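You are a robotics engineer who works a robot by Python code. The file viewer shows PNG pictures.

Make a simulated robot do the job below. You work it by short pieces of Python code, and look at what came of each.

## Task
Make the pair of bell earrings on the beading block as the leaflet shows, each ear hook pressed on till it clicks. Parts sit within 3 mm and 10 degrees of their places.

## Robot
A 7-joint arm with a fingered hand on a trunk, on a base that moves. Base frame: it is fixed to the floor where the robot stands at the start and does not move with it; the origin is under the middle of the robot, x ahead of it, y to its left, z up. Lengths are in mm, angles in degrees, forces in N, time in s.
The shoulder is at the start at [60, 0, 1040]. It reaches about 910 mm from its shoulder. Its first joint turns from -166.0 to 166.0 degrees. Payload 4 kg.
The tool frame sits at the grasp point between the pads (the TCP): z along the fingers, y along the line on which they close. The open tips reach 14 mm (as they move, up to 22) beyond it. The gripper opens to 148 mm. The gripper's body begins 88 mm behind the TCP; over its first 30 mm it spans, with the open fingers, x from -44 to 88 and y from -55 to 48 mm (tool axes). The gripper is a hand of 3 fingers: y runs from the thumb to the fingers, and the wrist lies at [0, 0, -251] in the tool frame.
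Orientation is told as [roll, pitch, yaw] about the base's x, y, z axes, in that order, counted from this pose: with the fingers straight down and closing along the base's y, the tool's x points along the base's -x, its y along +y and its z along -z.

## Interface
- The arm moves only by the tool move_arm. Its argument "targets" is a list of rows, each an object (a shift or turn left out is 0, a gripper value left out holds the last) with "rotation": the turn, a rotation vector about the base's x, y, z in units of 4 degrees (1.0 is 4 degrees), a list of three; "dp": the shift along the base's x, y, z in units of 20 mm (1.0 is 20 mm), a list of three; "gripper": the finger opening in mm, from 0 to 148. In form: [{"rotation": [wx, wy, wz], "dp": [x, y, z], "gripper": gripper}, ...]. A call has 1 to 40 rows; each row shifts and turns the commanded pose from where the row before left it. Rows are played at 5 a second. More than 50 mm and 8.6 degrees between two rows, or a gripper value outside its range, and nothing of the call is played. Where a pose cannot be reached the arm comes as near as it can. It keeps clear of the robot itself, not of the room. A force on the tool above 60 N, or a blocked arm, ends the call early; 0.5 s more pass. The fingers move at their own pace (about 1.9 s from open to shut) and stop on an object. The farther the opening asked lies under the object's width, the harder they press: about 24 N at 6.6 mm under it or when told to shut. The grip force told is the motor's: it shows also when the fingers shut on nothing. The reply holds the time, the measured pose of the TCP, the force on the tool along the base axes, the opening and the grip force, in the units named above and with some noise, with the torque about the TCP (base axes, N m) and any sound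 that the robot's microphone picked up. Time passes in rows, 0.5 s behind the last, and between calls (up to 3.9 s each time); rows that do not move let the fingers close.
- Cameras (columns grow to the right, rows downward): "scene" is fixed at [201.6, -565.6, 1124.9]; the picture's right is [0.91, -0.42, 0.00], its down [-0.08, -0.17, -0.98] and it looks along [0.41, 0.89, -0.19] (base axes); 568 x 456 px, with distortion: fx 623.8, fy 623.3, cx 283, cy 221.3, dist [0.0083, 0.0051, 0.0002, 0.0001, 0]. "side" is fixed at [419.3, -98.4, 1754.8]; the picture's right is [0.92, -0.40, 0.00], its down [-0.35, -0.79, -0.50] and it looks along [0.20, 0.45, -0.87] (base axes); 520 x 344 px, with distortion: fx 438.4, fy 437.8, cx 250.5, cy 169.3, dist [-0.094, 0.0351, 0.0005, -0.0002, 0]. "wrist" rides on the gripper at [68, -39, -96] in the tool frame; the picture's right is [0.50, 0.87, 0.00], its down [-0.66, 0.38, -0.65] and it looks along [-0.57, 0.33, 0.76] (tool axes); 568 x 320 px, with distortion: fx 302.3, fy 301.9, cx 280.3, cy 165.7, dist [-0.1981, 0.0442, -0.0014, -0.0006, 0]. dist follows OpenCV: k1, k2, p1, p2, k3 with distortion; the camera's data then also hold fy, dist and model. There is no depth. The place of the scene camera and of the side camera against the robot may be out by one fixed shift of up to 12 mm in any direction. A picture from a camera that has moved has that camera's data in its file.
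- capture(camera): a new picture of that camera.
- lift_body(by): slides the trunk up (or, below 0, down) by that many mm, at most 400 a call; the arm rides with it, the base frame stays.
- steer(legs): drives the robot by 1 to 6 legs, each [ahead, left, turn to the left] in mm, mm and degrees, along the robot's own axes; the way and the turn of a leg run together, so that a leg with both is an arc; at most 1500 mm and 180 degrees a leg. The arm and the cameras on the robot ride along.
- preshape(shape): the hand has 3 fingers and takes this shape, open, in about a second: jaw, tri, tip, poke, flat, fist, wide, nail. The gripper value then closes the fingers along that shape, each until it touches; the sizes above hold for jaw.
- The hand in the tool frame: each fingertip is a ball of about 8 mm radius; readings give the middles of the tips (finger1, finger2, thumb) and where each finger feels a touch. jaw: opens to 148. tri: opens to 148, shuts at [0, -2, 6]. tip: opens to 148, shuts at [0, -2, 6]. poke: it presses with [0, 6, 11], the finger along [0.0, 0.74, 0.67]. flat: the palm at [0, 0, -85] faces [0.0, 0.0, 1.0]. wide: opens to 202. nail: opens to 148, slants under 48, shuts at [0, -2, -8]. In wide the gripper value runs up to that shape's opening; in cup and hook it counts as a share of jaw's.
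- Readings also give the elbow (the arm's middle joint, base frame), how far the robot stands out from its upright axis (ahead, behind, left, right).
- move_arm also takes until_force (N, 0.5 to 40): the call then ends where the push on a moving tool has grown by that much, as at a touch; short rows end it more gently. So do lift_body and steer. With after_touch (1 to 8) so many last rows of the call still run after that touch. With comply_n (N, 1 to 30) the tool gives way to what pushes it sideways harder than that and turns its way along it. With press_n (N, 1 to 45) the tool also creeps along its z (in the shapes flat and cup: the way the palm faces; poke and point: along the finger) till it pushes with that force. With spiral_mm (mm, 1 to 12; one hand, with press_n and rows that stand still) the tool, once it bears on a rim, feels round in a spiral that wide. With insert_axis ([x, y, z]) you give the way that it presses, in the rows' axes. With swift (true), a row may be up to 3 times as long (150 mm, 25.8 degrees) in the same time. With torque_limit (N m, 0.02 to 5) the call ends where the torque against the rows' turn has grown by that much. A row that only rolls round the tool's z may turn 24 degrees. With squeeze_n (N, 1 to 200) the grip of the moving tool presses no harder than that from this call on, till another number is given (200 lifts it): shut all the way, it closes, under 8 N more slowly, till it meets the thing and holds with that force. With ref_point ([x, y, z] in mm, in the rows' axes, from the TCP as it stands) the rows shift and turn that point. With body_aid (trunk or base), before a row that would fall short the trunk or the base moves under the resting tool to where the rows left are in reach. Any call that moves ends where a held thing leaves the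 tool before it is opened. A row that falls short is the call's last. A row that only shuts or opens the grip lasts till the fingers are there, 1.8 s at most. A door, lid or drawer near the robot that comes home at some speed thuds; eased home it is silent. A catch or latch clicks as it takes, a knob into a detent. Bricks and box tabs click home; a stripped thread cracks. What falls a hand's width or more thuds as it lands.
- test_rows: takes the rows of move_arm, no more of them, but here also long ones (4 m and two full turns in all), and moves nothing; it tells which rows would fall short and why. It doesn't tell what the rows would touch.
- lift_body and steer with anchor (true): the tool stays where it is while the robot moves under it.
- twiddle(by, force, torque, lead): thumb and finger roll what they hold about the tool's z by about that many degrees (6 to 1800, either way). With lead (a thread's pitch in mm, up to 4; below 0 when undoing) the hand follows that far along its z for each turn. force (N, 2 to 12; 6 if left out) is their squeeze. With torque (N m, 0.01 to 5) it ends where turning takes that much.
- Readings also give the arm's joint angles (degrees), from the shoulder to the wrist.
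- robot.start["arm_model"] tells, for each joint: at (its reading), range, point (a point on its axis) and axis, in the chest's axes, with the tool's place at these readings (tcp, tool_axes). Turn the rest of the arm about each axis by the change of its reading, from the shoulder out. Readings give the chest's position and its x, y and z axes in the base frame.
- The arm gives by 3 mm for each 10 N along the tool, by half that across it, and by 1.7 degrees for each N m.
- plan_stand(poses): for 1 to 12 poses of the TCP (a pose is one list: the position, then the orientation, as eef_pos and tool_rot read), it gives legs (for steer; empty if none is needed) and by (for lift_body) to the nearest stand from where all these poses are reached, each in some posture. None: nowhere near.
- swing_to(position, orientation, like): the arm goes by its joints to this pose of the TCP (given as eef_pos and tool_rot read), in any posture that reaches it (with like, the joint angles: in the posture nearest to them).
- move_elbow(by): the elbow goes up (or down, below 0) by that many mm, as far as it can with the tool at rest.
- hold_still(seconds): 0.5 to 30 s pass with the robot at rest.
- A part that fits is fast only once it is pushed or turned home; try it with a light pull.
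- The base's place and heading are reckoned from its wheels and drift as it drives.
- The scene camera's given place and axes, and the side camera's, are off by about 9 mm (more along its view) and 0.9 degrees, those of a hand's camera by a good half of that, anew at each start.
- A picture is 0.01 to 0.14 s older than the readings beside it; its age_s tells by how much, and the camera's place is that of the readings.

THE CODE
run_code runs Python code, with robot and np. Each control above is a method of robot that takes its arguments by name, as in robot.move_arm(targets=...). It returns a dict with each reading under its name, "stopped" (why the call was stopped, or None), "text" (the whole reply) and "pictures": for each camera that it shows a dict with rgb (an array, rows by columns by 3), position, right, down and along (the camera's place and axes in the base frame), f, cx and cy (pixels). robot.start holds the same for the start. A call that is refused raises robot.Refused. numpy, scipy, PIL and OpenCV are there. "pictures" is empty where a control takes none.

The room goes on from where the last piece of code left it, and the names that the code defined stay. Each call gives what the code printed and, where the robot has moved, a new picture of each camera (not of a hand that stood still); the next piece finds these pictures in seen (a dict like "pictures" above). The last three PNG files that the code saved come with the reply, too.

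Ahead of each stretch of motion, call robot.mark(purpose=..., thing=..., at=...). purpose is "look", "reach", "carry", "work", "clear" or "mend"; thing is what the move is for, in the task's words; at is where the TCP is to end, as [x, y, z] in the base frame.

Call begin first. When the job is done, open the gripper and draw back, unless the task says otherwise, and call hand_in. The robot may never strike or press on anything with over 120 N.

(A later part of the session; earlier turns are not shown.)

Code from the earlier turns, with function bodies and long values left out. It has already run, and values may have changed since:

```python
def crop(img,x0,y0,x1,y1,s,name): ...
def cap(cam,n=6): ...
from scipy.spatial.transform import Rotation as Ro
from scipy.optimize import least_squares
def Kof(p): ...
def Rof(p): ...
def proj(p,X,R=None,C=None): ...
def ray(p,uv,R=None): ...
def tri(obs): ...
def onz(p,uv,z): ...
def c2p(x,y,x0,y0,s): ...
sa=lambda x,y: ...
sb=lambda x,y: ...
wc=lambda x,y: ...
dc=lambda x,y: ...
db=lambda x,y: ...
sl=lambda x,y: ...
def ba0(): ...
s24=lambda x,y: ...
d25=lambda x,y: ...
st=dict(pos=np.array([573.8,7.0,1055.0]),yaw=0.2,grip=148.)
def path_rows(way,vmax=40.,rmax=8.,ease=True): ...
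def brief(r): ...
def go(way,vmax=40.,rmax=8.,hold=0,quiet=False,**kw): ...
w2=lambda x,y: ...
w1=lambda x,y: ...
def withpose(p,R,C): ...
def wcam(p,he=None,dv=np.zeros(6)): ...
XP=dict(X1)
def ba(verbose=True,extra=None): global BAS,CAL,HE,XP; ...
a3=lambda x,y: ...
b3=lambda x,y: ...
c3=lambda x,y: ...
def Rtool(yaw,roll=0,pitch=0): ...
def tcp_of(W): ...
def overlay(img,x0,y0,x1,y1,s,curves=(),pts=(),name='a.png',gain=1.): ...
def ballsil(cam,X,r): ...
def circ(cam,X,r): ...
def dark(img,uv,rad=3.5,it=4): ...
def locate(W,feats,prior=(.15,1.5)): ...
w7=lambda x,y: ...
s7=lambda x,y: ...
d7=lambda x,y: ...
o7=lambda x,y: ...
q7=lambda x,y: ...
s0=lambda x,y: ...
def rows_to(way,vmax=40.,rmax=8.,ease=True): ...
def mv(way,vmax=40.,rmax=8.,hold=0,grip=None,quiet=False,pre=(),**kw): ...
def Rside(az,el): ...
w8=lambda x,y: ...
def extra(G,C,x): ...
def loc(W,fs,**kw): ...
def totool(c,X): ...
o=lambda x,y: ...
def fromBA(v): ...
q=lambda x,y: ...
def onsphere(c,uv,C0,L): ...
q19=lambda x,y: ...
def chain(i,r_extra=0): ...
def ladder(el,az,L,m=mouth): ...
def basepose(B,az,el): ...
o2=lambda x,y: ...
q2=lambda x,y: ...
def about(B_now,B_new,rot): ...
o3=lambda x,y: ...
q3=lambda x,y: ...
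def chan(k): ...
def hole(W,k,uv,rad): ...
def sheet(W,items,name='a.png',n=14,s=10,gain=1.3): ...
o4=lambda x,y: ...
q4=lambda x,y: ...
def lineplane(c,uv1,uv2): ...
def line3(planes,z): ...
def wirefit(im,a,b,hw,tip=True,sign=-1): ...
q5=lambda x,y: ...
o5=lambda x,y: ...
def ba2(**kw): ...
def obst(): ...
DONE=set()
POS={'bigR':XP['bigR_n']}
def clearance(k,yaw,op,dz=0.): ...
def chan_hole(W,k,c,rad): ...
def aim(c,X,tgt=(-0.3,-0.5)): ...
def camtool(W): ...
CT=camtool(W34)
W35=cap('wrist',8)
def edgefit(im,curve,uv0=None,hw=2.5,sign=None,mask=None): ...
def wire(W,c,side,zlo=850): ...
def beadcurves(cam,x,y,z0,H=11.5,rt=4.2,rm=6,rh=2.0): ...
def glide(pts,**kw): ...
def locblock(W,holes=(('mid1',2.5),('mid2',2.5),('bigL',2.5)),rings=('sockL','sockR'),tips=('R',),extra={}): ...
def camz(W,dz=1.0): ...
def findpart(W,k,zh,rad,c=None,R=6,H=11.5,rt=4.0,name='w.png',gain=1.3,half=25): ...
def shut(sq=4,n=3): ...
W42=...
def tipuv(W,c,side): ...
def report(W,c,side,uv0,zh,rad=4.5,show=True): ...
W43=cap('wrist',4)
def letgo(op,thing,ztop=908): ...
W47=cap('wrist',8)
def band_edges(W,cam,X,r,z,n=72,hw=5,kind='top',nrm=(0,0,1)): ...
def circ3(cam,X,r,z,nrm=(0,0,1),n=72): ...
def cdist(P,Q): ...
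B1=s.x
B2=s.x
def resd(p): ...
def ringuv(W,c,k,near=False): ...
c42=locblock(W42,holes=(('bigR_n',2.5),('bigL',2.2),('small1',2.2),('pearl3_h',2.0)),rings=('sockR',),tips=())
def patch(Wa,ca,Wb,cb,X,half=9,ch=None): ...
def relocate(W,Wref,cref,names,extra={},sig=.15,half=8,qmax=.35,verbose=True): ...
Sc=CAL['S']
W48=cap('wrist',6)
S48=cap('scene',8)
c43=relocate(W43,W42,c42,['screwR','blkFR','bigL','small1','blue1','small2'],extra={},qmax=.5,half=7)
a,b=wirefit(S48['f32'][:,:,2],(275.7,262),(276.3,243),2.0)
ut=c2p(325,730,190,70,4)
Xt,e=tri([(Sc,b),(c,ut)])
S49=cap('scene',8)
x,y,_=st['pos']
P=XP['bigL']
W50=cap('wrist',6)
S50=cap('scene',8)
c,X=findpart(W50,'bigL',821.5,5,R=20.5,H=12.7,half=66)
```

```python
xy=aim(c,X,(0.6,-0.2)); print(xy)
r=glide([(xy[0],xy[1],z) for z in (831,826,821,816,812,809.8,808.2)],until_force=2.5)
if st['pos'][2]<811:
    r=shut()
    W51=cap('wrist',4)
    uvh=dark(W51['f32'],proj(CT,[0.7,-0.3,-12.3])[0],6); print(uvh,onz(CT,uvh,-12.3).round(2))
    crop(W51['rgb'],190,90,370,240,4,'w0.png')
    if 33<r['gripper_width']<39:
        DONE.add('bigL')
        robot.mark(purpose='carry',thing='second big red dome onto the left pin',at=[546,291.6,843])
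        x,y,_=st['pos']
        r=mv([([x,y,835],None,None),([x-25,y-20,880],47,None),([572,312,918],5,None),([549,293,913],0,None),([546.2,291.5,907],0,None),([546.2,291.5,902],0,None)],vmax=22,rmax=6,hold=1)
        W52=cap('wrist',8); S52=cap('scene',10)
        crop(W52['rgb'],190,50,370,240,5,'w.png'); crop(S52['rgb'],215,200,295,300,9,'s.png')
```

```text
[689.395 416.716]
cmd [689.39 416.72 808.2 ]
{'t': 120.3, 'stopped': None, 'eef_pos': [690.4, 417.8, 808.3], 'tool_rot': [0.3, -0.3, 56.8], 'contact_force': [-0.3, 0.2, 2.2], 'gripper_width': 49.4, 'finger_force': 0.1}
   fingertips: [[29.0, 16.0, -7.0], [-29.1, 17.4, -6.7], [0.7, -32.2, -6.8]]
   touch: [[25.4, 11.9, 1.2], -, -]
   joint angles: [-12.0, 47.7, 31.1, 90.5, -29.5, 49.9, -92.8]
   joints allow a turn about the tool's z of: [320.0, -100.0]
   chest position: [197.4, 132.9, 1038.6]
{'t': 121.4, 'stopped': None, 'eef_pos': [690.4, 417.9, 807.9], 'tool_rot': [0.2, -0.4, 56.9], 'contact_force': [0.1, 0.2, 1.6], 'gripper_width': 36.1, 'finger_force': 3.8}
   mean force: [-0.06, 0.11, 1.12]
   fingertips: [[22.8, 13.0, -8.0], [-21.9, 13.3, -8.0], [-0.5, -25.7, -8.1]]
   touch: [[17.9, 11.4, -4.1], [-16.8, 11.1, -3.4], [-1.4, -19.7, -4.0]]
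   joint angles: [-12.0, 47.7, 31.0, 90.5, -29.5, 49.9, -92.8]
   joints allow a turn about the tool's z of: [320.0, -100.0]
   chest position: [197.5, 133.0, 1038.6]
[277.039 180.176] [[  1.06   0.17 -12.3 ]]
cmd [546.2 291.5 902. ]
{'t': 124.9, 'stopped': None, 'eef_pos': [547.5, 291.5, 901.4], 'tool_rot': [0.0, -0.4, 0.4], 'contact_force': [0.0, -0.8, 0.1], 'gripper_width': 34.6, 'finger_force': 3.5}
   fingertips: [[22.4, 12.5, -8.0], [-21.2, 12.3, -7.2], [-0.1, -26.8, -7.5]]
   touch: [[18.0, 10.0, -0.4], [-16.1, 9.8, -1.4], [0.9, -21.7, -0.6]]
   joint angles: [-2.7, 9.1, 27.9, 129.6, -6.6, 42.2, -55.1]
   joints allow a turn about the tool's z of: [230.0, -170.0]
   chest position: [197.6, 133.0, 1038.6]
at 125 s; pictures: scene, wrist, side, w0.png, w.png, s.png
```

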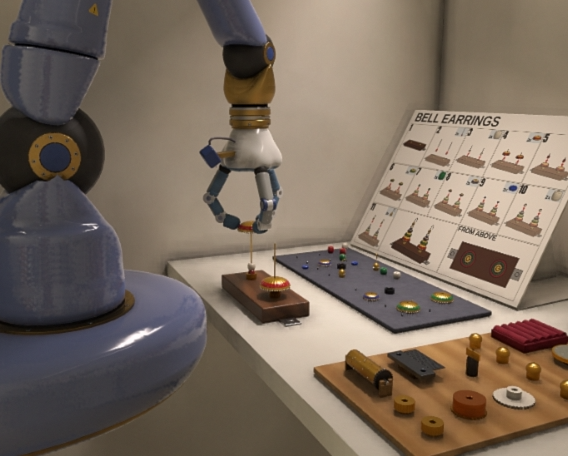

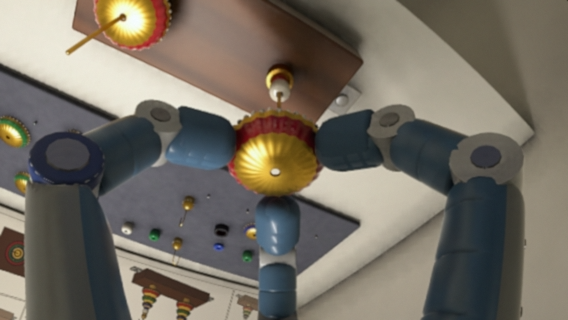

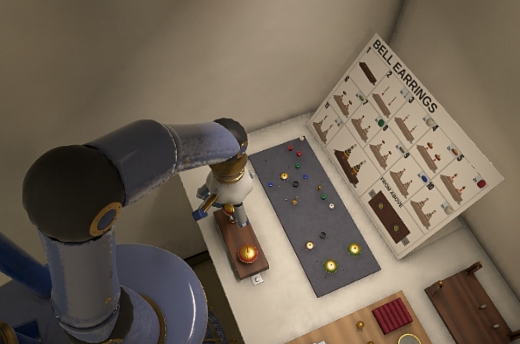

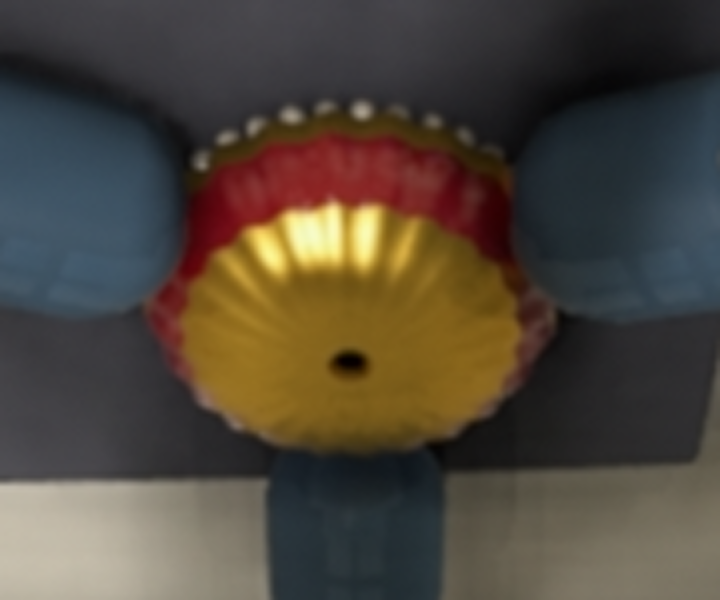

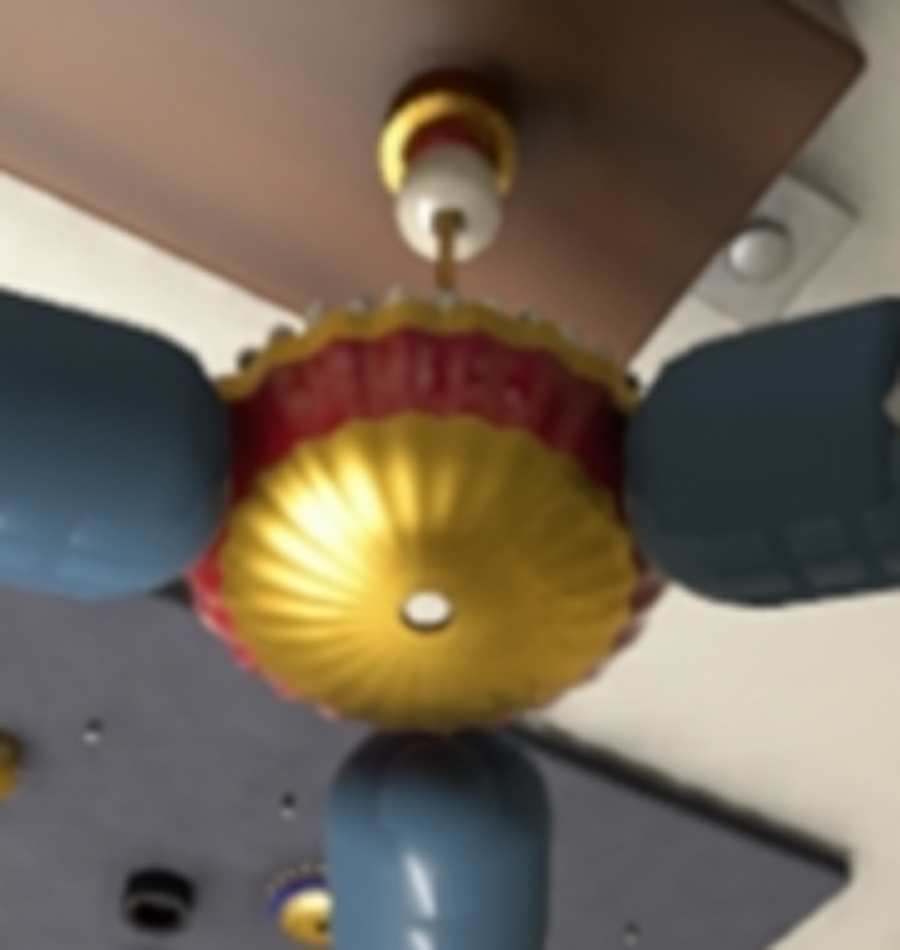

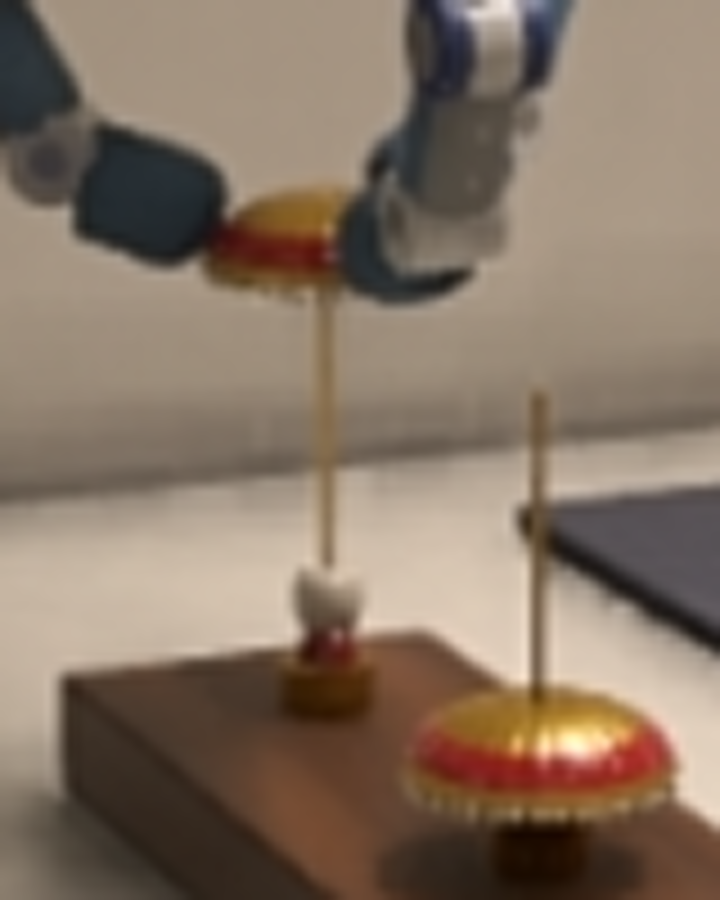

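```python
def fitdome(W,X0,uv0,B1,B2,rad=6,bright=True,edge=None,lim=(2,-47,28),show=True):
    edge=edge or band_edges
    uvb=dark(255-W['f32'][:,:,2:3],uv0,rad) if bright else dark(W['f32'],uv0,rad)
    p=np.r_[onz(CT,uvb,X0[2])[0],0,0]
    for _ in range(2):
        nr=(p[3],p[4],1)
        F1=edge(W,CT,p[:3],*B1,nrm=nr); F1=F1[F1[:,1]<uvb[1]+lim[0]]; F2=edge(W,CT,p[:3],*B2,kind='low',hw=4,nrm=nr); F2=F2[(F2[:,1]<uvb[1]+lim[1])&(np.abs(F2[:,0]-277)<lim[2])]
        def resd(p):
            nr=(p[3],p[4],1); return np.r_[cdist(circ3(CT,p[:3],*B1,nr,400),F1),cdist(circ3(CT,p[:3],*B2,nr,400),F2),(proj(CT,p[:3])[0]-uvb)*5,p[3:]*3]
        s=least_squares(resd,p,loss='soft_l1',f_scale=.4); p=s.x
    print('dome',p[:3].round(2),'tilt',np.degrees(p[3:]).round(1),'res',np.median(np.abs(s.fun)).round(2),uvb.round(2))
    if show: overlay(W['rgb'],215,100,340,215,7,name='w.png',pts=[(F1,(0,255,0)),(F2,(0,255,255))],curves=[(circ3(CT,p[:3],*B1,(p[3],p[4],1)),(0,0,255)),(circ3(CT,p[:3],*B2,(p[3],p[4],1)),(0,0,255))],gain=1.1)
    return p
Pd=fitdome(W52,[0,0,-8],c2p(427,610,190,50,5),B1,B2)
c35=locblock(W35)
XP['screwL']=onz(c35,(339.5,99.5),806)[0]
c=relocate(W52,W35,c35,['blkFL','screwL','matFL','blkBR','green2','blue2','hook2','pinL'],extra={'sockL':(ringuv(W52,wcam(W52),'sockL',True)[0],.3),'mid1':(chan_hole(W52,'mid1',wcam(W52),2.5),.4)},half=7)
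print({k:v.tolist() for k,v in c['res'].items()},c['tcp']-st['pos'],np.degrees(c['d'][:3]))
print('tip in tool',totool(c,XP['tipL']))
def scenecheck(S,c,Pd,side,B1=None,B2=None,r=None):
    t=XP['tip'+side]; u=proj(Sc,t)[0]
    a,b=wirefit(S['f32'][:,:,2],proj(Sc,t-[0,0,22])[0],u+[0,5],2.0,tip=False); print('scene wire',a.round(2),b.round(2),'model',proj(Sc,[t-[0,0,22],t-[0,0,7]]).round(2).tolist())
    Xd=c['tcp']+c['Rt']@Pd[:3]; nr=c['Rt']@np.array([Pd[3],Pd[4],1]); x0,y0=int(u[0])-24,int(u[1])-22
    overlay(S['rgb'],x0,y0,x0+45,y0+40,20,curves=[(circ3(Sc,Xd,*B,nr),(0,255,0)) for B in (B1,B2) if B is not None]+[(circ3(Sc,Xd,1.6,0,nr),(0,255,255))],pts=[(u,(255,0,255))],name='s.png',gain=1.3)
scenecheck(S52,c,Pd,'L',B1,B2)
OFF={'L':np.array([.25,.25]),'R':np.array([.5,-.3])}
def target(c,Ph,side,w=0.25):
    off=(1-w)*OFF[side]+w*(c['tcp']-st['pos'])[:2]
    xy=XP['tip'+side][:2]-(c['Rt']@Ph[:3])[:2]-off; print('target cmd',xy.round(2),'shift',(xy-st['pos'][:2]).round(2),'| by this view alone',(XP['tip'+side]-c['tcp']-c['Rt']@Ph[:3])[:2].round(2)); return xy
xy=target(c,Pd,'L')
```

```text
dome [ 1.22 -0.9  -7.94] tilt [-1.5  0.7] res 0.35 [274.96 171.17]
skip blue2 0.39
{'blkFL': [-0.11, -0.03], 'screwL': [1.14, -0.53], 'matFL': [-0.16, 0.12], 'blkBR': [0.03, -0.11], 'green2': [0.1, 0.07], 'hook2': [0.07, 0.15], 'pinL': [0.07, -0.05], 'sockL': [-0.09, 0.33], 'mid1': [-0.09, 0.05]} [ 0.913 -0.095  0.405] [ 0.069 -0.083  0.008]
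tip in tool [ 1.421 -0.053  4.065]
scene wire [250.71 244.04] [250.61 234.81] model [[250.76, 244.04], [250.66, 234.36]]
target cmd [546.61 292.09] shift [0.41 0.59] | by this view alone [-0.09  0.85]
at 125 s; pictures: w.png, s.png
```

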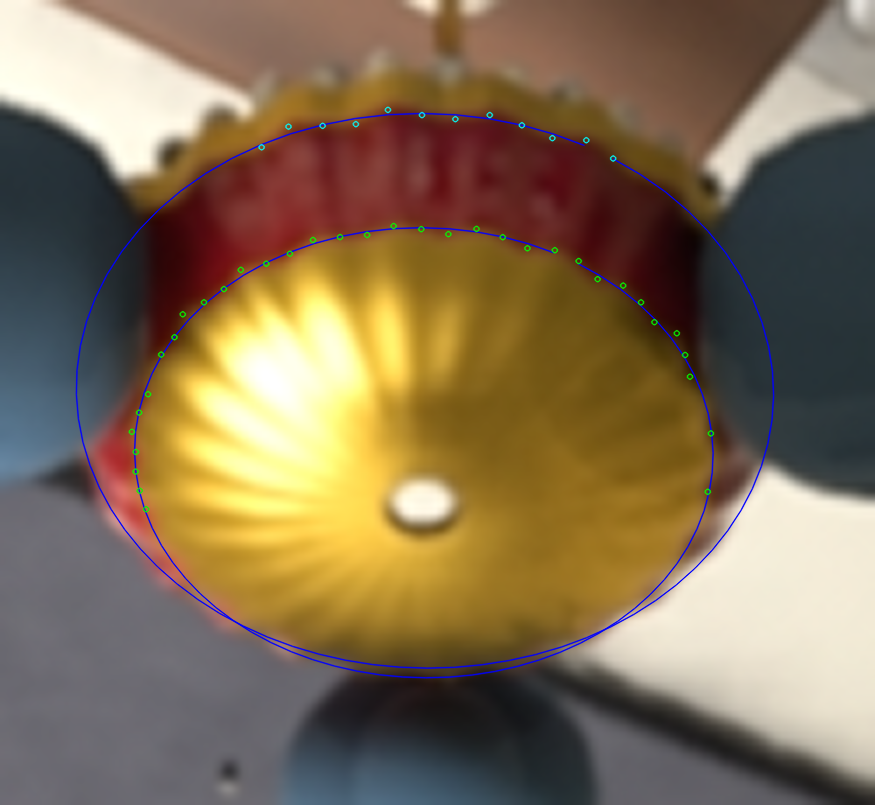

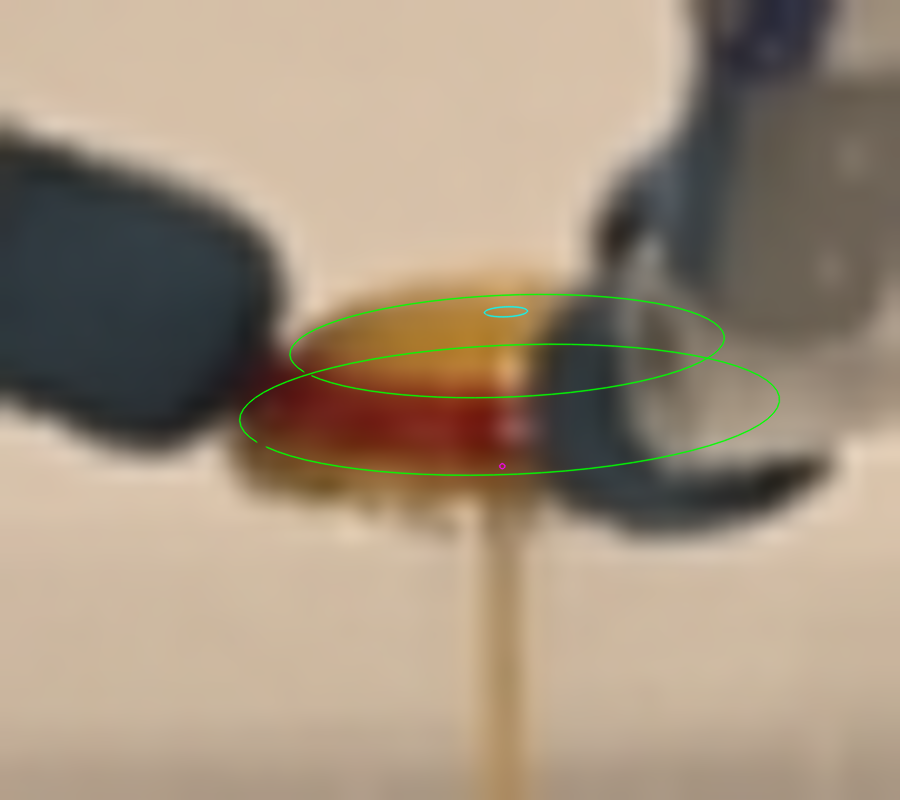

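```python
x,y=546.65,292.1
r=glide([(x,y,z) for z in (898,894.5,892,890,888,886,883,879,874,869,864,859,854,849,844)],until_force=2.2)
W53=cap('wrist',6); S53=cap('scene',8)
crop(W53['rgb'],190,70,370,300,4,'w.png'); crop(S53['rgb'],215,210,295,310,9,'s.png')
```

```text
cmd [546.65 292.1  844.  ]
{'t': 128.3, 'stopped': None, 'eef_pos': [546.8, 294.1, 844.7], 'tool_rot': [-0.1, -0.4, 0.0], 'contact_force': [0.4, 0.0, -0.1], 'gripper_width': 34.1, 'finger_force': 4.4}
   fingertips: [[22.4, 12.5, -8.0], [-20.0, 11.2, -8.2], [-0.1, -26.8, -7.5]]
   touch: [[18.1, 8.5, 0.0], [-16.3, 9.3, -0.3], [1.4, -22.0, -0.3]]
   joint angles: [-6.5, 17.6, 24.8, 132.4, -14.2, 32.0, -47.5]
   joints allow a turn about the tool's z of: [290.0, -170.0]
   chest position: [197.5, 133.0, 1038.6]
at 128 s; pictures: scene, wrist, side, w.png, s.png
```

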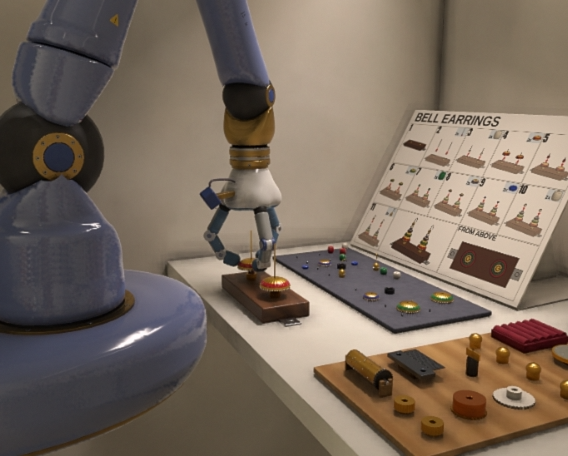

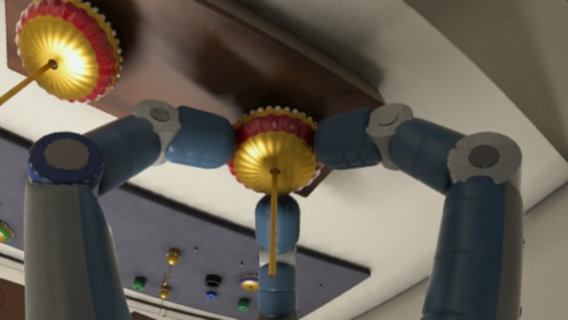

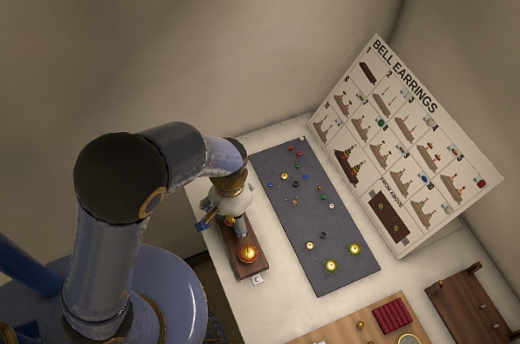

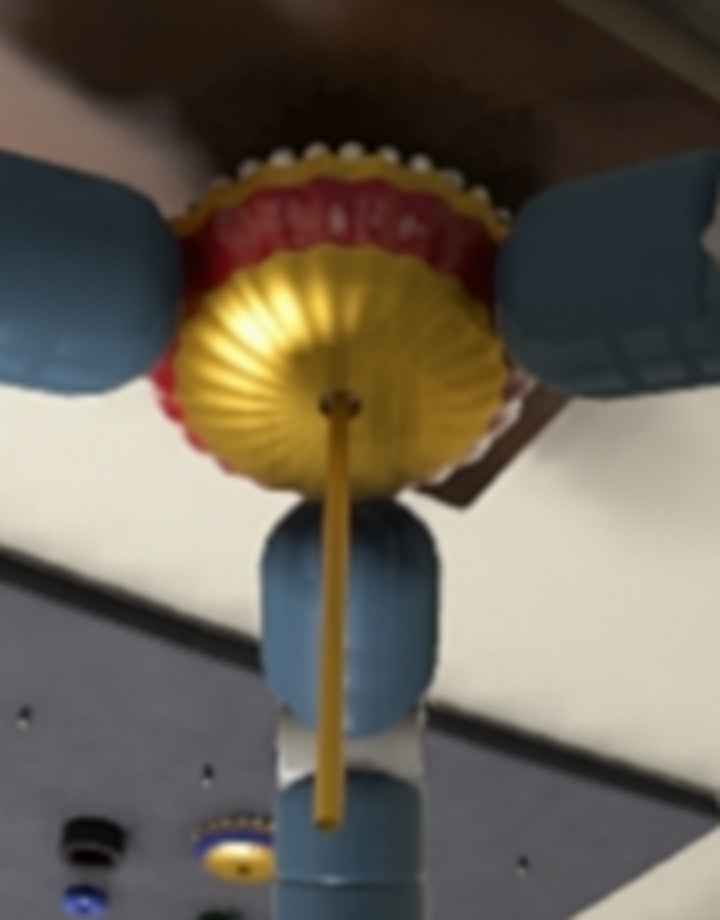

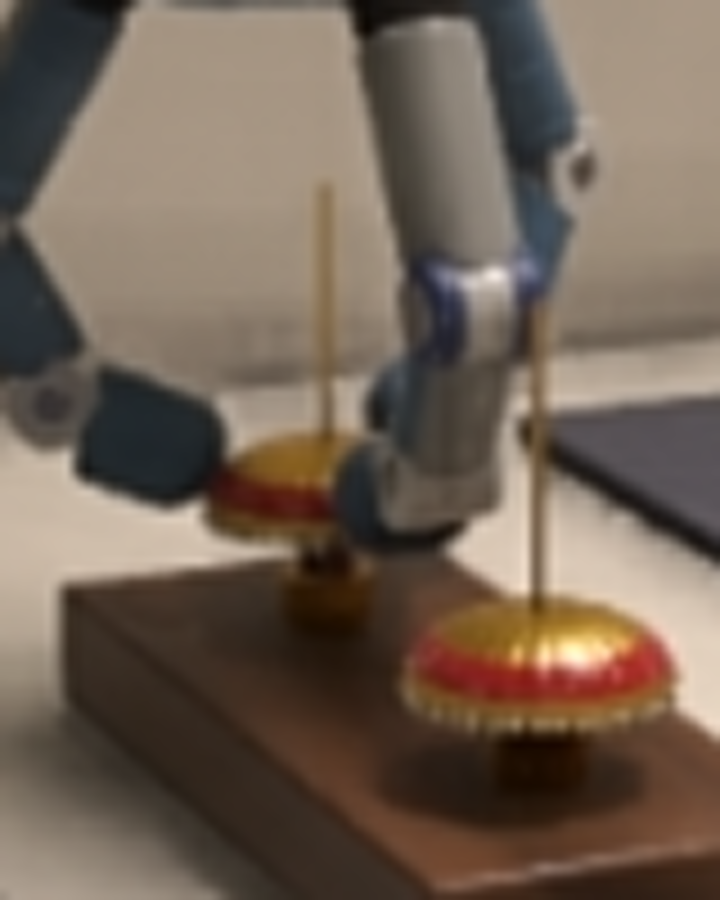

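```python
letgo(48,'second big red dome')
def best(k,op,lo=-60,hi=61):
    print(k,op,[(y,round(float(clearance(k,y,op)[0]),1),clearance(k,y,op)[1]) for y in range(lo,hi,10)])
best('red2',21); best('red1',21)
S54=cap('scene',8); crop(S54['rgb'],215,210,295,310,9,'s.png')
```

```text
open 48.7 [-0.6, 0.3, -0.3] []
red2 21 [(-60, -2.4, 'red1'), (-50, -6.5, 'red1'), (-40, -9.5, 'red1'), (-30, -9.5, 'red1'), (-20, -8.8, 'red1'), (-10, -4.8, 'red1'), (0, -0.7, 'red1'), (10, -0.2, 'pearl4'), (20, -4.2, 'pearl4'), (30, -4.3, 'pearl4'), (40, -0.5, 'pearl4'), (50, 1.6, 'red1'), (60, -2.4, 'red1')]
red1 21 [(-60, -0.8, 'post9'), (-50, 2.4, 'post9'), (-40, 6.1, 'post9'), (-30, 1.4, 'pearl4'), (-20, -4.3, 'pearl4'), (-10, -5.7, 'pearl4'), (0, -5.4, 'pearl4'), (10, -6.5, 'red2'), (20, -9.5, 'red2'), (30, -9.5, 'red2'), (40, -8.8, 'red2'), (50, -4.8, 'red2'), (60, -0.8, 'post9')]
at 129 s; pictures: scene, wrist, side, s.png
```

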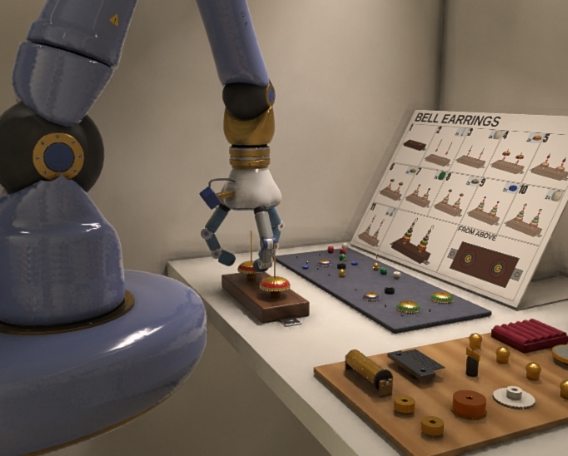

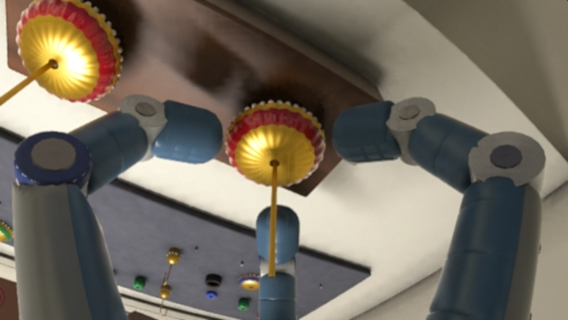

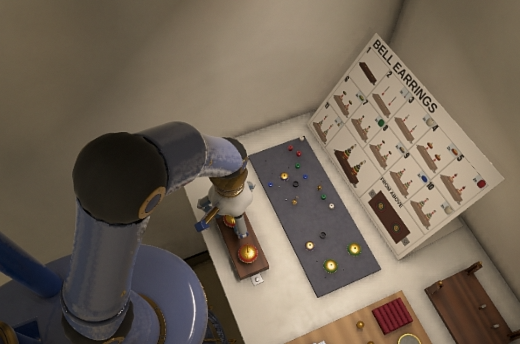

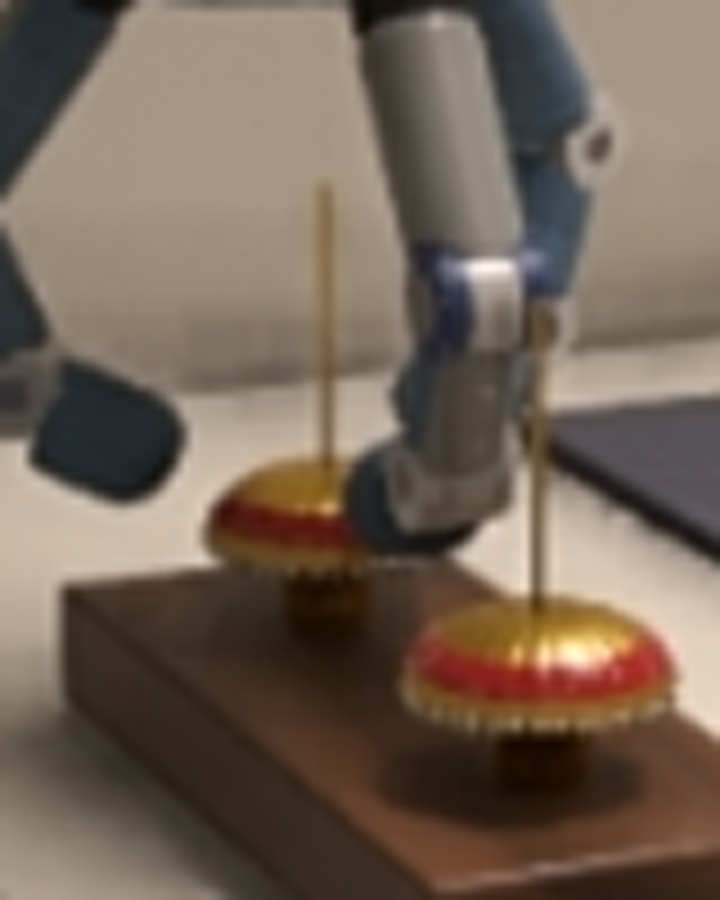

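```python
def reach(k,yaw,op,thing,zh=834,via=None,off=(-.5,-.5),z0=None):
    x,y,z=st['pos']; P=POS.get(k,XP[k]); px,py=P[0]+off[0],P[1]+off[1]
    robot.mark(purpose='reach',thing=thing,at=[px,py,808])
    d=np.array([px-x,py-y]); L=np.linalg.norm(d); u=d/L
    way=[([x,y,max(z+14,868)],None,None)] if z<890 else []
    way+=[([x,y,908],None,(st['grip']+op)/2 if op>st['grip'] else None),([x+u[0]*26,y+u[1]*26,921],yaw*.12,(st['grip']+op)/2),([px-u[0]*45,py-u[1]*45,888],yaw*.9,op),([px-u[0]*4,py-u[1]*4,862],yaw,op),([px,py,848],yaw,op),([px,py,zh],yaw,op)]
    return mv(way,vmax=32,hold=1)
r=reach('red1',-40,21,'red bead')
W55=cap('wrist',6)
c,X=findpart(W55,'red1',821,3.2,R=5.3,H=13,rt=3.6)
DONE.add('red1'); best('red2',21); DONE.remove('red1')
```

```text
cmd [755.23 423.37 834.  ]
{'t': 132.1, 'stopped': None, 'eef_pos': [755.9, 424.8, 832.4], 'tool_rot': [-0.1, -0.5, -39.9], 'contact_force': [0.0, -0.6, 0.4], 'gripper_width': 20.9, 'finger_force': 0.0}
   fingertips: [[15.7, 9.4, -8.7], [-13.8, 9.1, -9.3], [0.3, -18.1, -8.3]]
   joint angles: [-21.8, 51.3, 14.9, 71.7, -14.1, 58.7, -11.3]
   joints allow a turn about the tool's z of: [220.0, -180.0]
   chest position: [197.6, 133.1, 1038.6]
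red1 found [756.13 423.89 821.  ] vs [755.73 423.87 821.  ] tool [-0.37  0.03 14.  ]
red2 21 [(-60, 2.3, 'green1'), (-50, -3.2, 'green1'), (-40, -7.2, 'green1'), (-30, -8.1, 'green1'), (-20, -7.0, 'green1'), (-10, -2.1, 'green1'), (0, 3.2, 'green1'), (10, -0.2, 'pearl4'), (20, -4.2, 'pearl4'), (30, -4.3, 'pearl4'), (40, -0.5, 'pearl4'), (50, 5.6, 'pearl4'), (60, 2.3, 'green1')]
at 132 s; pictures: scene, wrist, side, w.png
```

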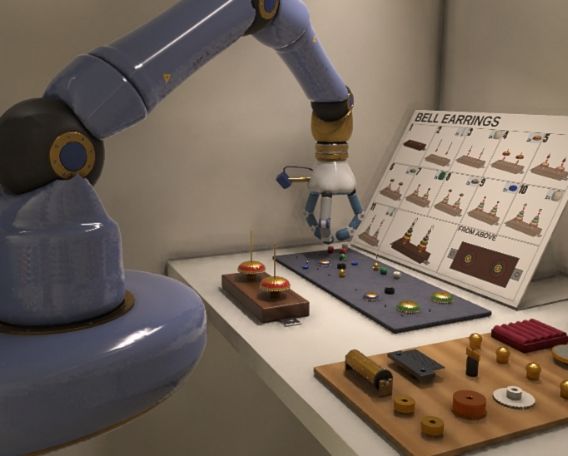

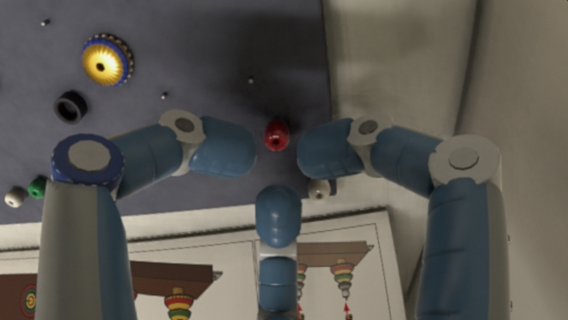

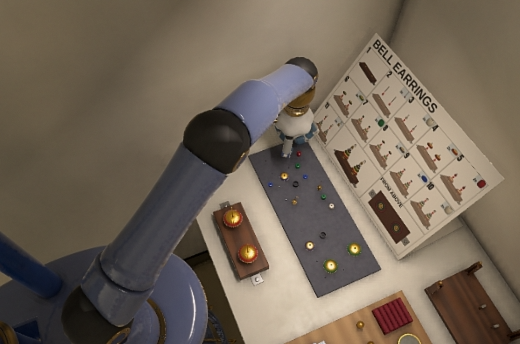

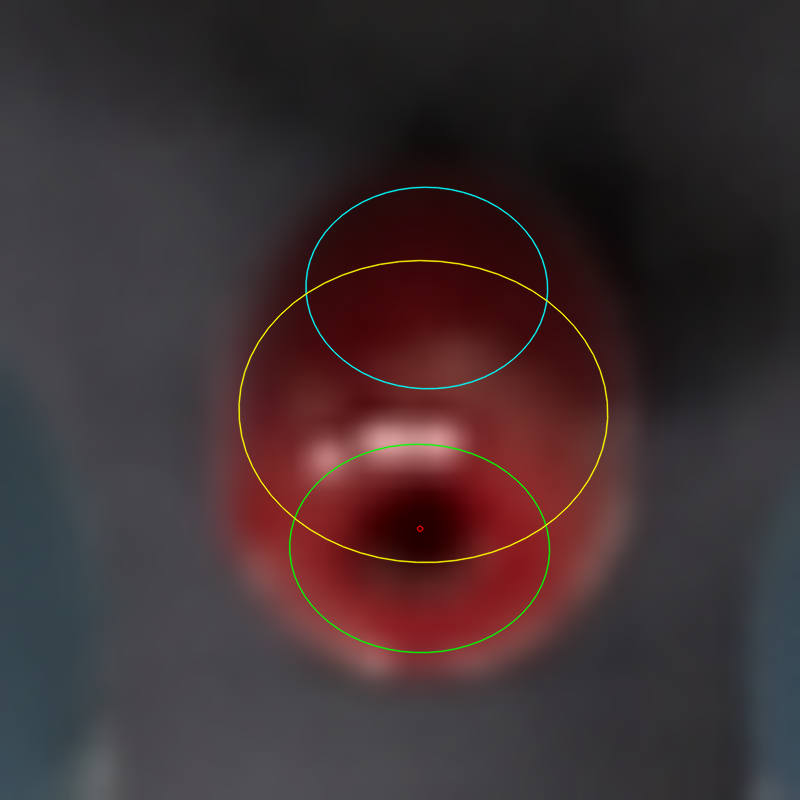

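```python
c0=wcam(W55)
F={k:(chan_hole(W55,k,c0,rad),.3) for k,rad in [('small1',4),('pearl3_h',2.5),('red1_h',3.2)]}
c=locate(W55,F); c['Rt']=tcp_of(W55)[1]; print(c['res'],c['tcp']-st['pos'],totool(c,XP['red1_h']))
xy=st['pos'][:2]+0.5*(aim(c,XP['red1_h'],(0.6,-0.6))-st['pos'][:2]); print(xy)
def down(xy,zend=808.2,f=2.5):
    z0=st['pos'][2]; zs=[z for z in (831,826,821,816,812,809.8) if z<z0-1 and z>zend+.8]+[zend]
    return glide([(xy[0],xy[1],z) for z in zs],until_force=f)
def carry(side,thing,Ph=(0.6,-0.6),zh=903,zend=850,vmax=28,zl=850):
    x,y,_=st['pos']; t=XP['tip'+side][:2]-np.array([-Ph[0],Ph[1]])-OFF[side]; yaw=np.degrees(Ro.from_matrix(st['R']@Rtool(0).T).as_rotvec()[2])
    robot.mark(purpose='carry',thing=thing,at=[t[0],t[1],zend])
    d=t-[x,y]; u=d/np.linalg.norm(d)
    return mv([([x,y,zl],None,None),([x+u[0]*28,y+u[1]*28,886],yaw*.82,None),([t[0]-u[0]*34,t[1]-u[1]*34,918],yaw*.08,None),([t[0]-u[0]*3,t[1]-u[1]*3,913],0,None),([t[0],t[1],908],0,None),([t[0],t[1],zh],0,None)],vmax=vmax,rmax=7,hold=1)
r=down(xy)
if st['pos'][2]<811:
    r=shut()
    W56=cap('wrist',4)
    uvh=hole(W56,'red',proj(CT,[0.6,-0.6,-11.7])[0],4.5); print(uvh,onz(CT,uvh,-11.7).round(2))
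    overlay(W56['rgb'],254,135,298,200,10,name='w0.png',gain=1.6,pts=[(uvh,(0,255,0))])
    if 6<r['gripper_width']<12:
        DONE.add('red1')
        r=carry('L','red bead onto the left pin')
        W57=cap('wrist',8); S57=cap('scene',10)
        crop(W57['rgb'],200,60,360,220,6,'w.png')
```

```text
{'small1': array([-0.06, -0.11]), 'pearl3_h': array([ 0.09, -0.04]), 'red1_h': array([0.01, 0.15])} [0.277 0.428 0.894] [-0.05   0.189 13.642]
[755.782 423.436]
cmd [755.78 423.44 808.2 ]
{'t': 133.9, 'stopped': None, 'eef_pos': [756.5, 424.5, 808.7], 'tool_rot': [0.0, -0.5, -39.9], 'contact_force': [-1.1, 0.6, 0.3], 'gripper_width': 20.9, 'finger_force': 0.1}
   fingertips: [[15.3, 9.5, -8.3], [-15.8, 9.2, -8.3], [0.3, -18.1, -8.3]]
   joint angles: [-22.0, 53.5, 14.5, 72.2, -14.5, 55.7, -11.0]
   joints allow a turn about the tool's z of: [220.0, -180.0]
   chest position: [197.6, 133.0, 1038.6]
{'t': 135.1, 'stopped': None, 'eef_pos': [756.4, 424.4, 808.8], 'tool_rot': [0.0, -0.5, -39.9], 'contact_force': [-0.6, -0.7, 1.1], 'gripper_width': 9.6, 'finger_force': 3.9}
   mean force: [-0.07, 0.17, 0.36]
   fingertips: [[9.9, 5.5, -9.4], [-10.2, 6.2, -8.7], [-0.4, -12.6, -8.6]]
   touch: [[4.0, 3.2, -8.0], [-5.9, 3.3, -8.4], [-1.3, -4.9, -7.9]]
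   joint angles: [-22.0, 53.5, 14.5, 72.3, -14.5, 55.7, -11.0]
   joints allow a turn about the tool's z of: [220.0, -180.0]
   chest position: [197.5, 133.0, 1038.6]
[277.181 182.908] [[ -0.66   1.21 -11.7 ]]
cmd [546.08 291.69 903.  ]
{'t': 138.3, 'stopped': None, 'eef_pos': [545.7, 292.2, 903.8], 'tool_rot': [0.1, -0.1, -0.1], 'contact_force': [0.7, -0.1, 0.3], 'gripper_width': 9.0, 'finger_force': 4.1}
   fingertips: [[10.6, 5.8, -8.2], [-10.7, 6.7, -8.5], [0.1, -10.3, -7.3]]
   touch: [[4.4, 4.4, -7.7], [-5.9, 3.7, -8.2], [-1.3, -5.0, -8.2]]
   joint angles: [-0.3, 9.1, 30.5, 129.4, -6.9, 42.8, -54.2]
   joints allow a turn about the tool's z of: [230.0, -170.0]
   chest position: [197.6, 133.0, 1038.7]
at 138 s; pictures: scene, wrist, side, w0.png, w.png
```

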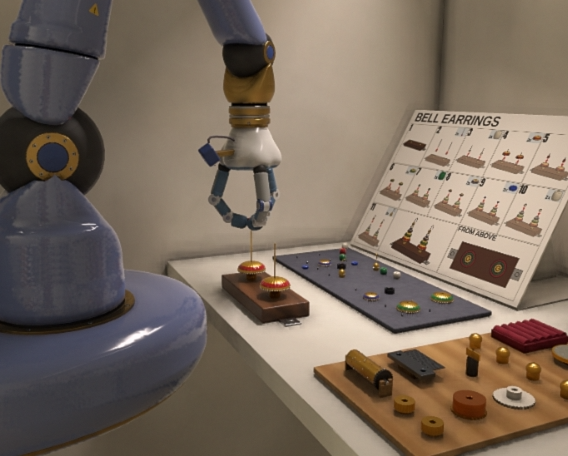

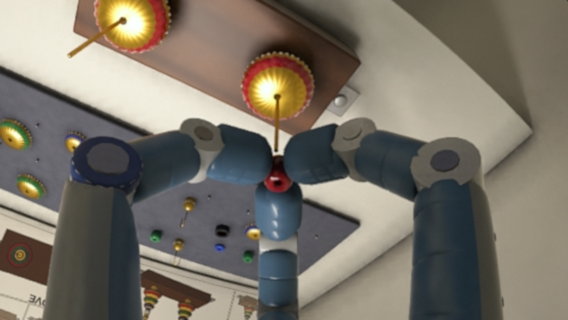

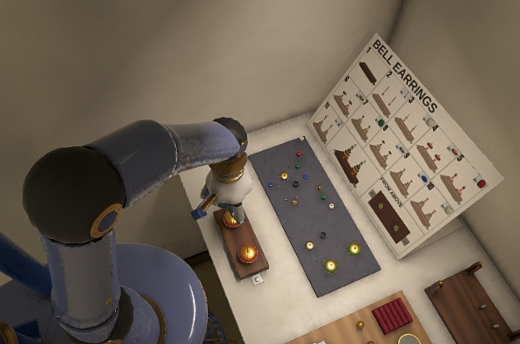

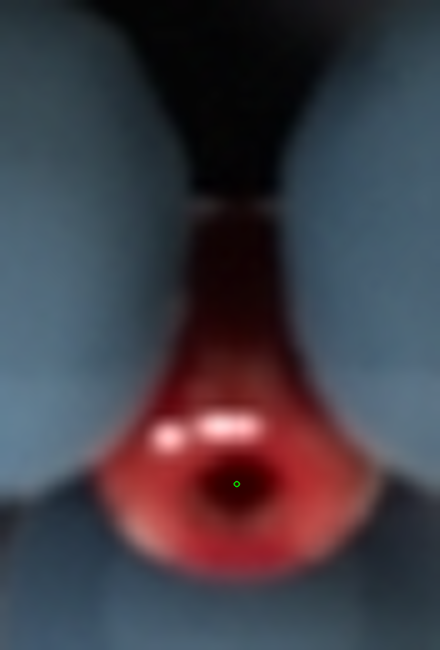

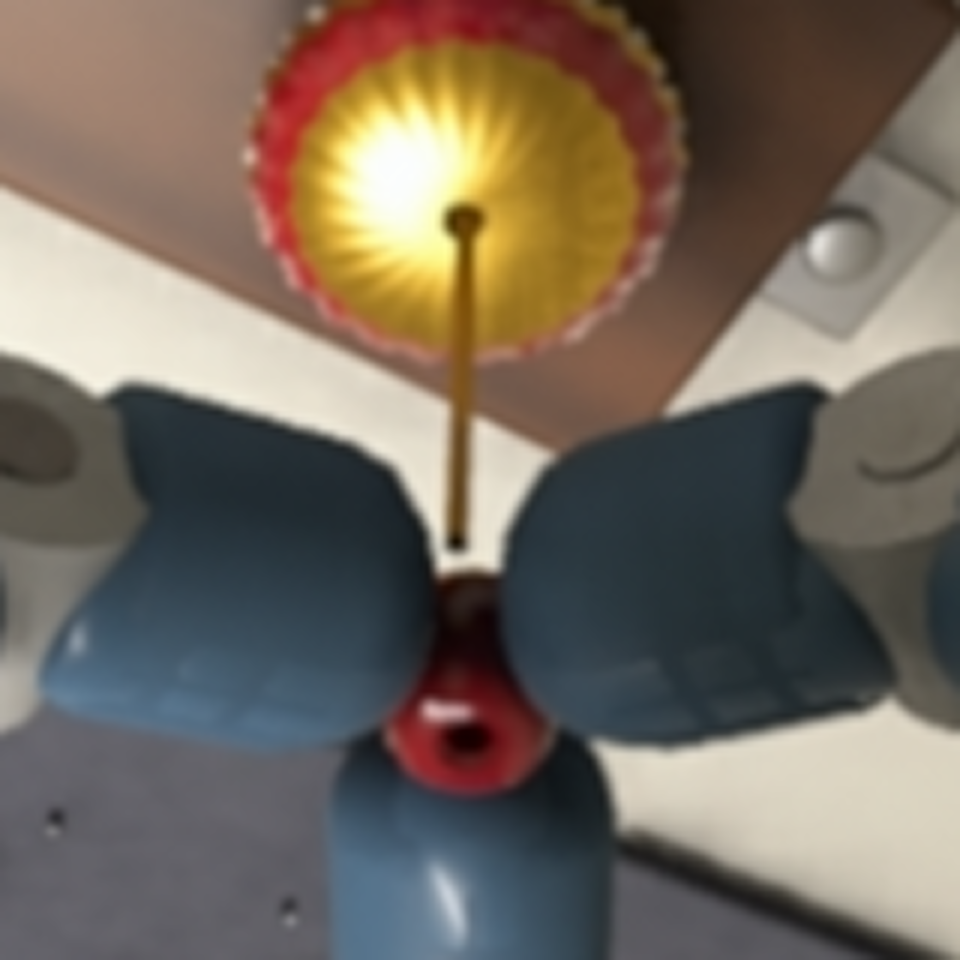

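```python
c=relocate(W57,W35,c35,['blkFL','screwL','matFL','blkBR','green2','blue2','hook2','pinL'],extra={'mid1':(chan_hole(W57,'mid1',wcam(W57),2.5),.4),'mid2':(chan_hole(W57,'mid2',wcam(W57),2.5),.4)},half=7)
def report(W,c,side,k,uv0,zh,rad=4.5,show=True):
    ut=dark(W['f32'][:,:,0:1],proj(c,XP['tip'+side])[0],3.0); T=totool(c,XP['tip'+side]); T2=onz(CT,ut,T[2])[0]
    uvh=hole(W,k,uv0,rad); Hh=onz(CT,uvh,zh)[0]
    print('tcp-cmd',(c['tcp']-st['pos']).round(2),'res',{k:v.tolist() for k,v in c['res'].items()})
    print('tip model',T.round(2),'tip seen',T2.round(2),ut.round(2),'| hole',uvh.round(2),Hh.round(2))
    if show: overlay(W['rgb'],254,135,298,200,14,name='w.png',gain=1.3,curves=[(proj(CT,np.array([Hh,Hh+[0,0,18]])),(0,255,0))],pts=[(ut,(255,0,0)),(uvh,(0,255,0)),(proj(c,XP['tip'+side]),(0,255,255))])
    return Hh,T2-T
Ph,dT=report(W57,c,'L','red',(277.2,183),-11.7)
xy=target(c,Ph,'L')
```

```text
skip blue2 0.43
tcp-cmd [-0.51 -0.07  1.26] res {'blkFL': [-0.03, 0.07], 'screwL': [-0.04, -0.07], 'matFL': [-0.16, 0.03], 'blkBR': [-0.03, -0.21], 'green2': [0.2, 0.17], 'hook2': [0.16, 0.12], 'pinL': [0.13, 0.06], 'mid1': [-0.09, -0.04], 'mid2': [0.18, -0.03]}
tip model [-0.14 -0.28  5.94] tip seen [ 1.16 -0.78  5.94] [275.64 149.49] | hole [277.29 182.55] [ -0.47   1.15 -11.7 ]
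target cmd [545.24 290.01] shift [-0.85 -1.68] | by this view alone [-0.28 -1.44]
at 138 s; pictures: w.png
```

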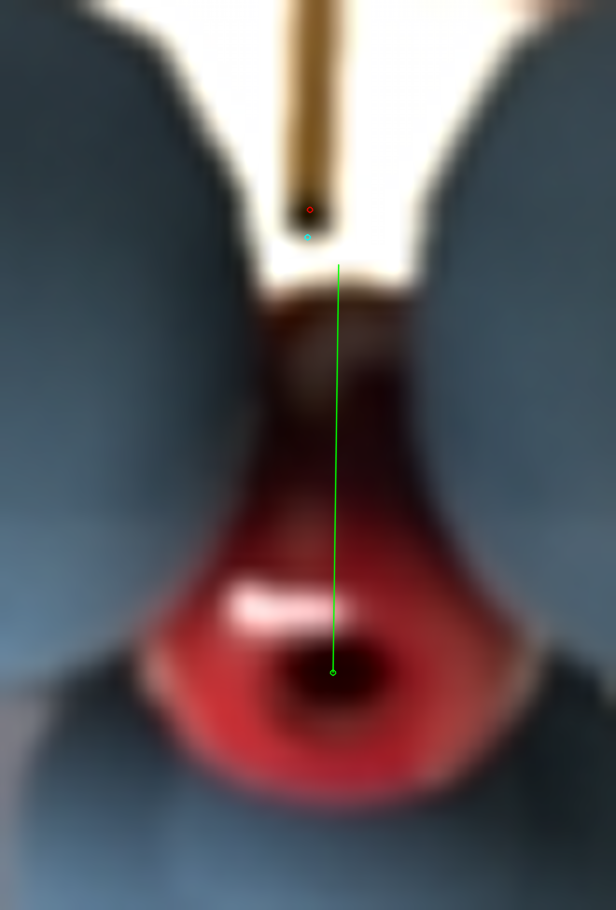

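```python
XP['tipL']=np.array([545.45,291.2,897.8]); XP['tipR']=np.array([544.9,201.5,897.7])
x,y=545.0,289.95
r=glide([(x,y,901.5),(x,y,899.5)])
W58=cap('wrist',6)
def locL(W,names=('blkFL','screwL','matFL','blkBR','green2','hook2','pinL'),holes=('mid1','mid2')):
    names=[k for k in names if k not in DONE]; holes=[k for k in holes if k not in DONE]
    return relocate(W,W35,c35,names,extra={k:(chan_hole(W,k,wcam(W),2.5),.4) for k in holes},half=7)
c=locL(W58)
Ph,dT=report(W58,c,'L','red',(277.2,183),-11.7)
xy=target(c,Ph,'L')
```

```text
cmd [545.   289.95 899.5 ]
{'t': 139.0, 'stopped': None, 'eef_pos': [543.3, 291.0, 901.3], 'tool_rot': [0.0, -0.1, -0.1], 'contact_force': [-0.6, -0.2, 0.1], 'gripper_width': 9.0, 'finger_force': 3.8}
   fingertips: [[10.6, 5.8, -8.2], [-10.7, 6.7, -8.5], [0.1, -10.3, -7.3]]
   touch: [[4.2, 3.9, -8.0], [-5.3, 4.0, -8.0], [-0.9, -5.1, -8.4]]
   joint angles: [-0.2, 9.2, 30.4, 130.0, -7.1, 42.2, -54.2]
   joints allow a turn about the tool's z of: [230.0, -170.0]
   chest position: [197.5, 133.0, 1038.8]
skip hook2 0.38
tcp-cmd [-0.37 -0.42  1.56] res {'blkFL': [-0.21, 0.04], 'screwL': [0.1, 0.12], 'matFL': [0.7, -0.24], 'blkBR': [0.06, -0.16], 'green2': [-0.13, -0.06], 'pinL': [-0.19, 0.07], 'mid1': [-0.11, 0.25], 'mid2': [0.2, 0.09]}
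tip model [-0.81  1.67  3.26] tip seen [0.65 1.67 3.26] [280.05 156.56] | hole [277.29 182.57] [ -0.48   1.16 -11.7 ]
target cmd [544.91 289.96] shift [-0.09  0.01] | by this view alone [0.37 0.51]
at 139 s; pictures: scene, wrist, side, w.png
```

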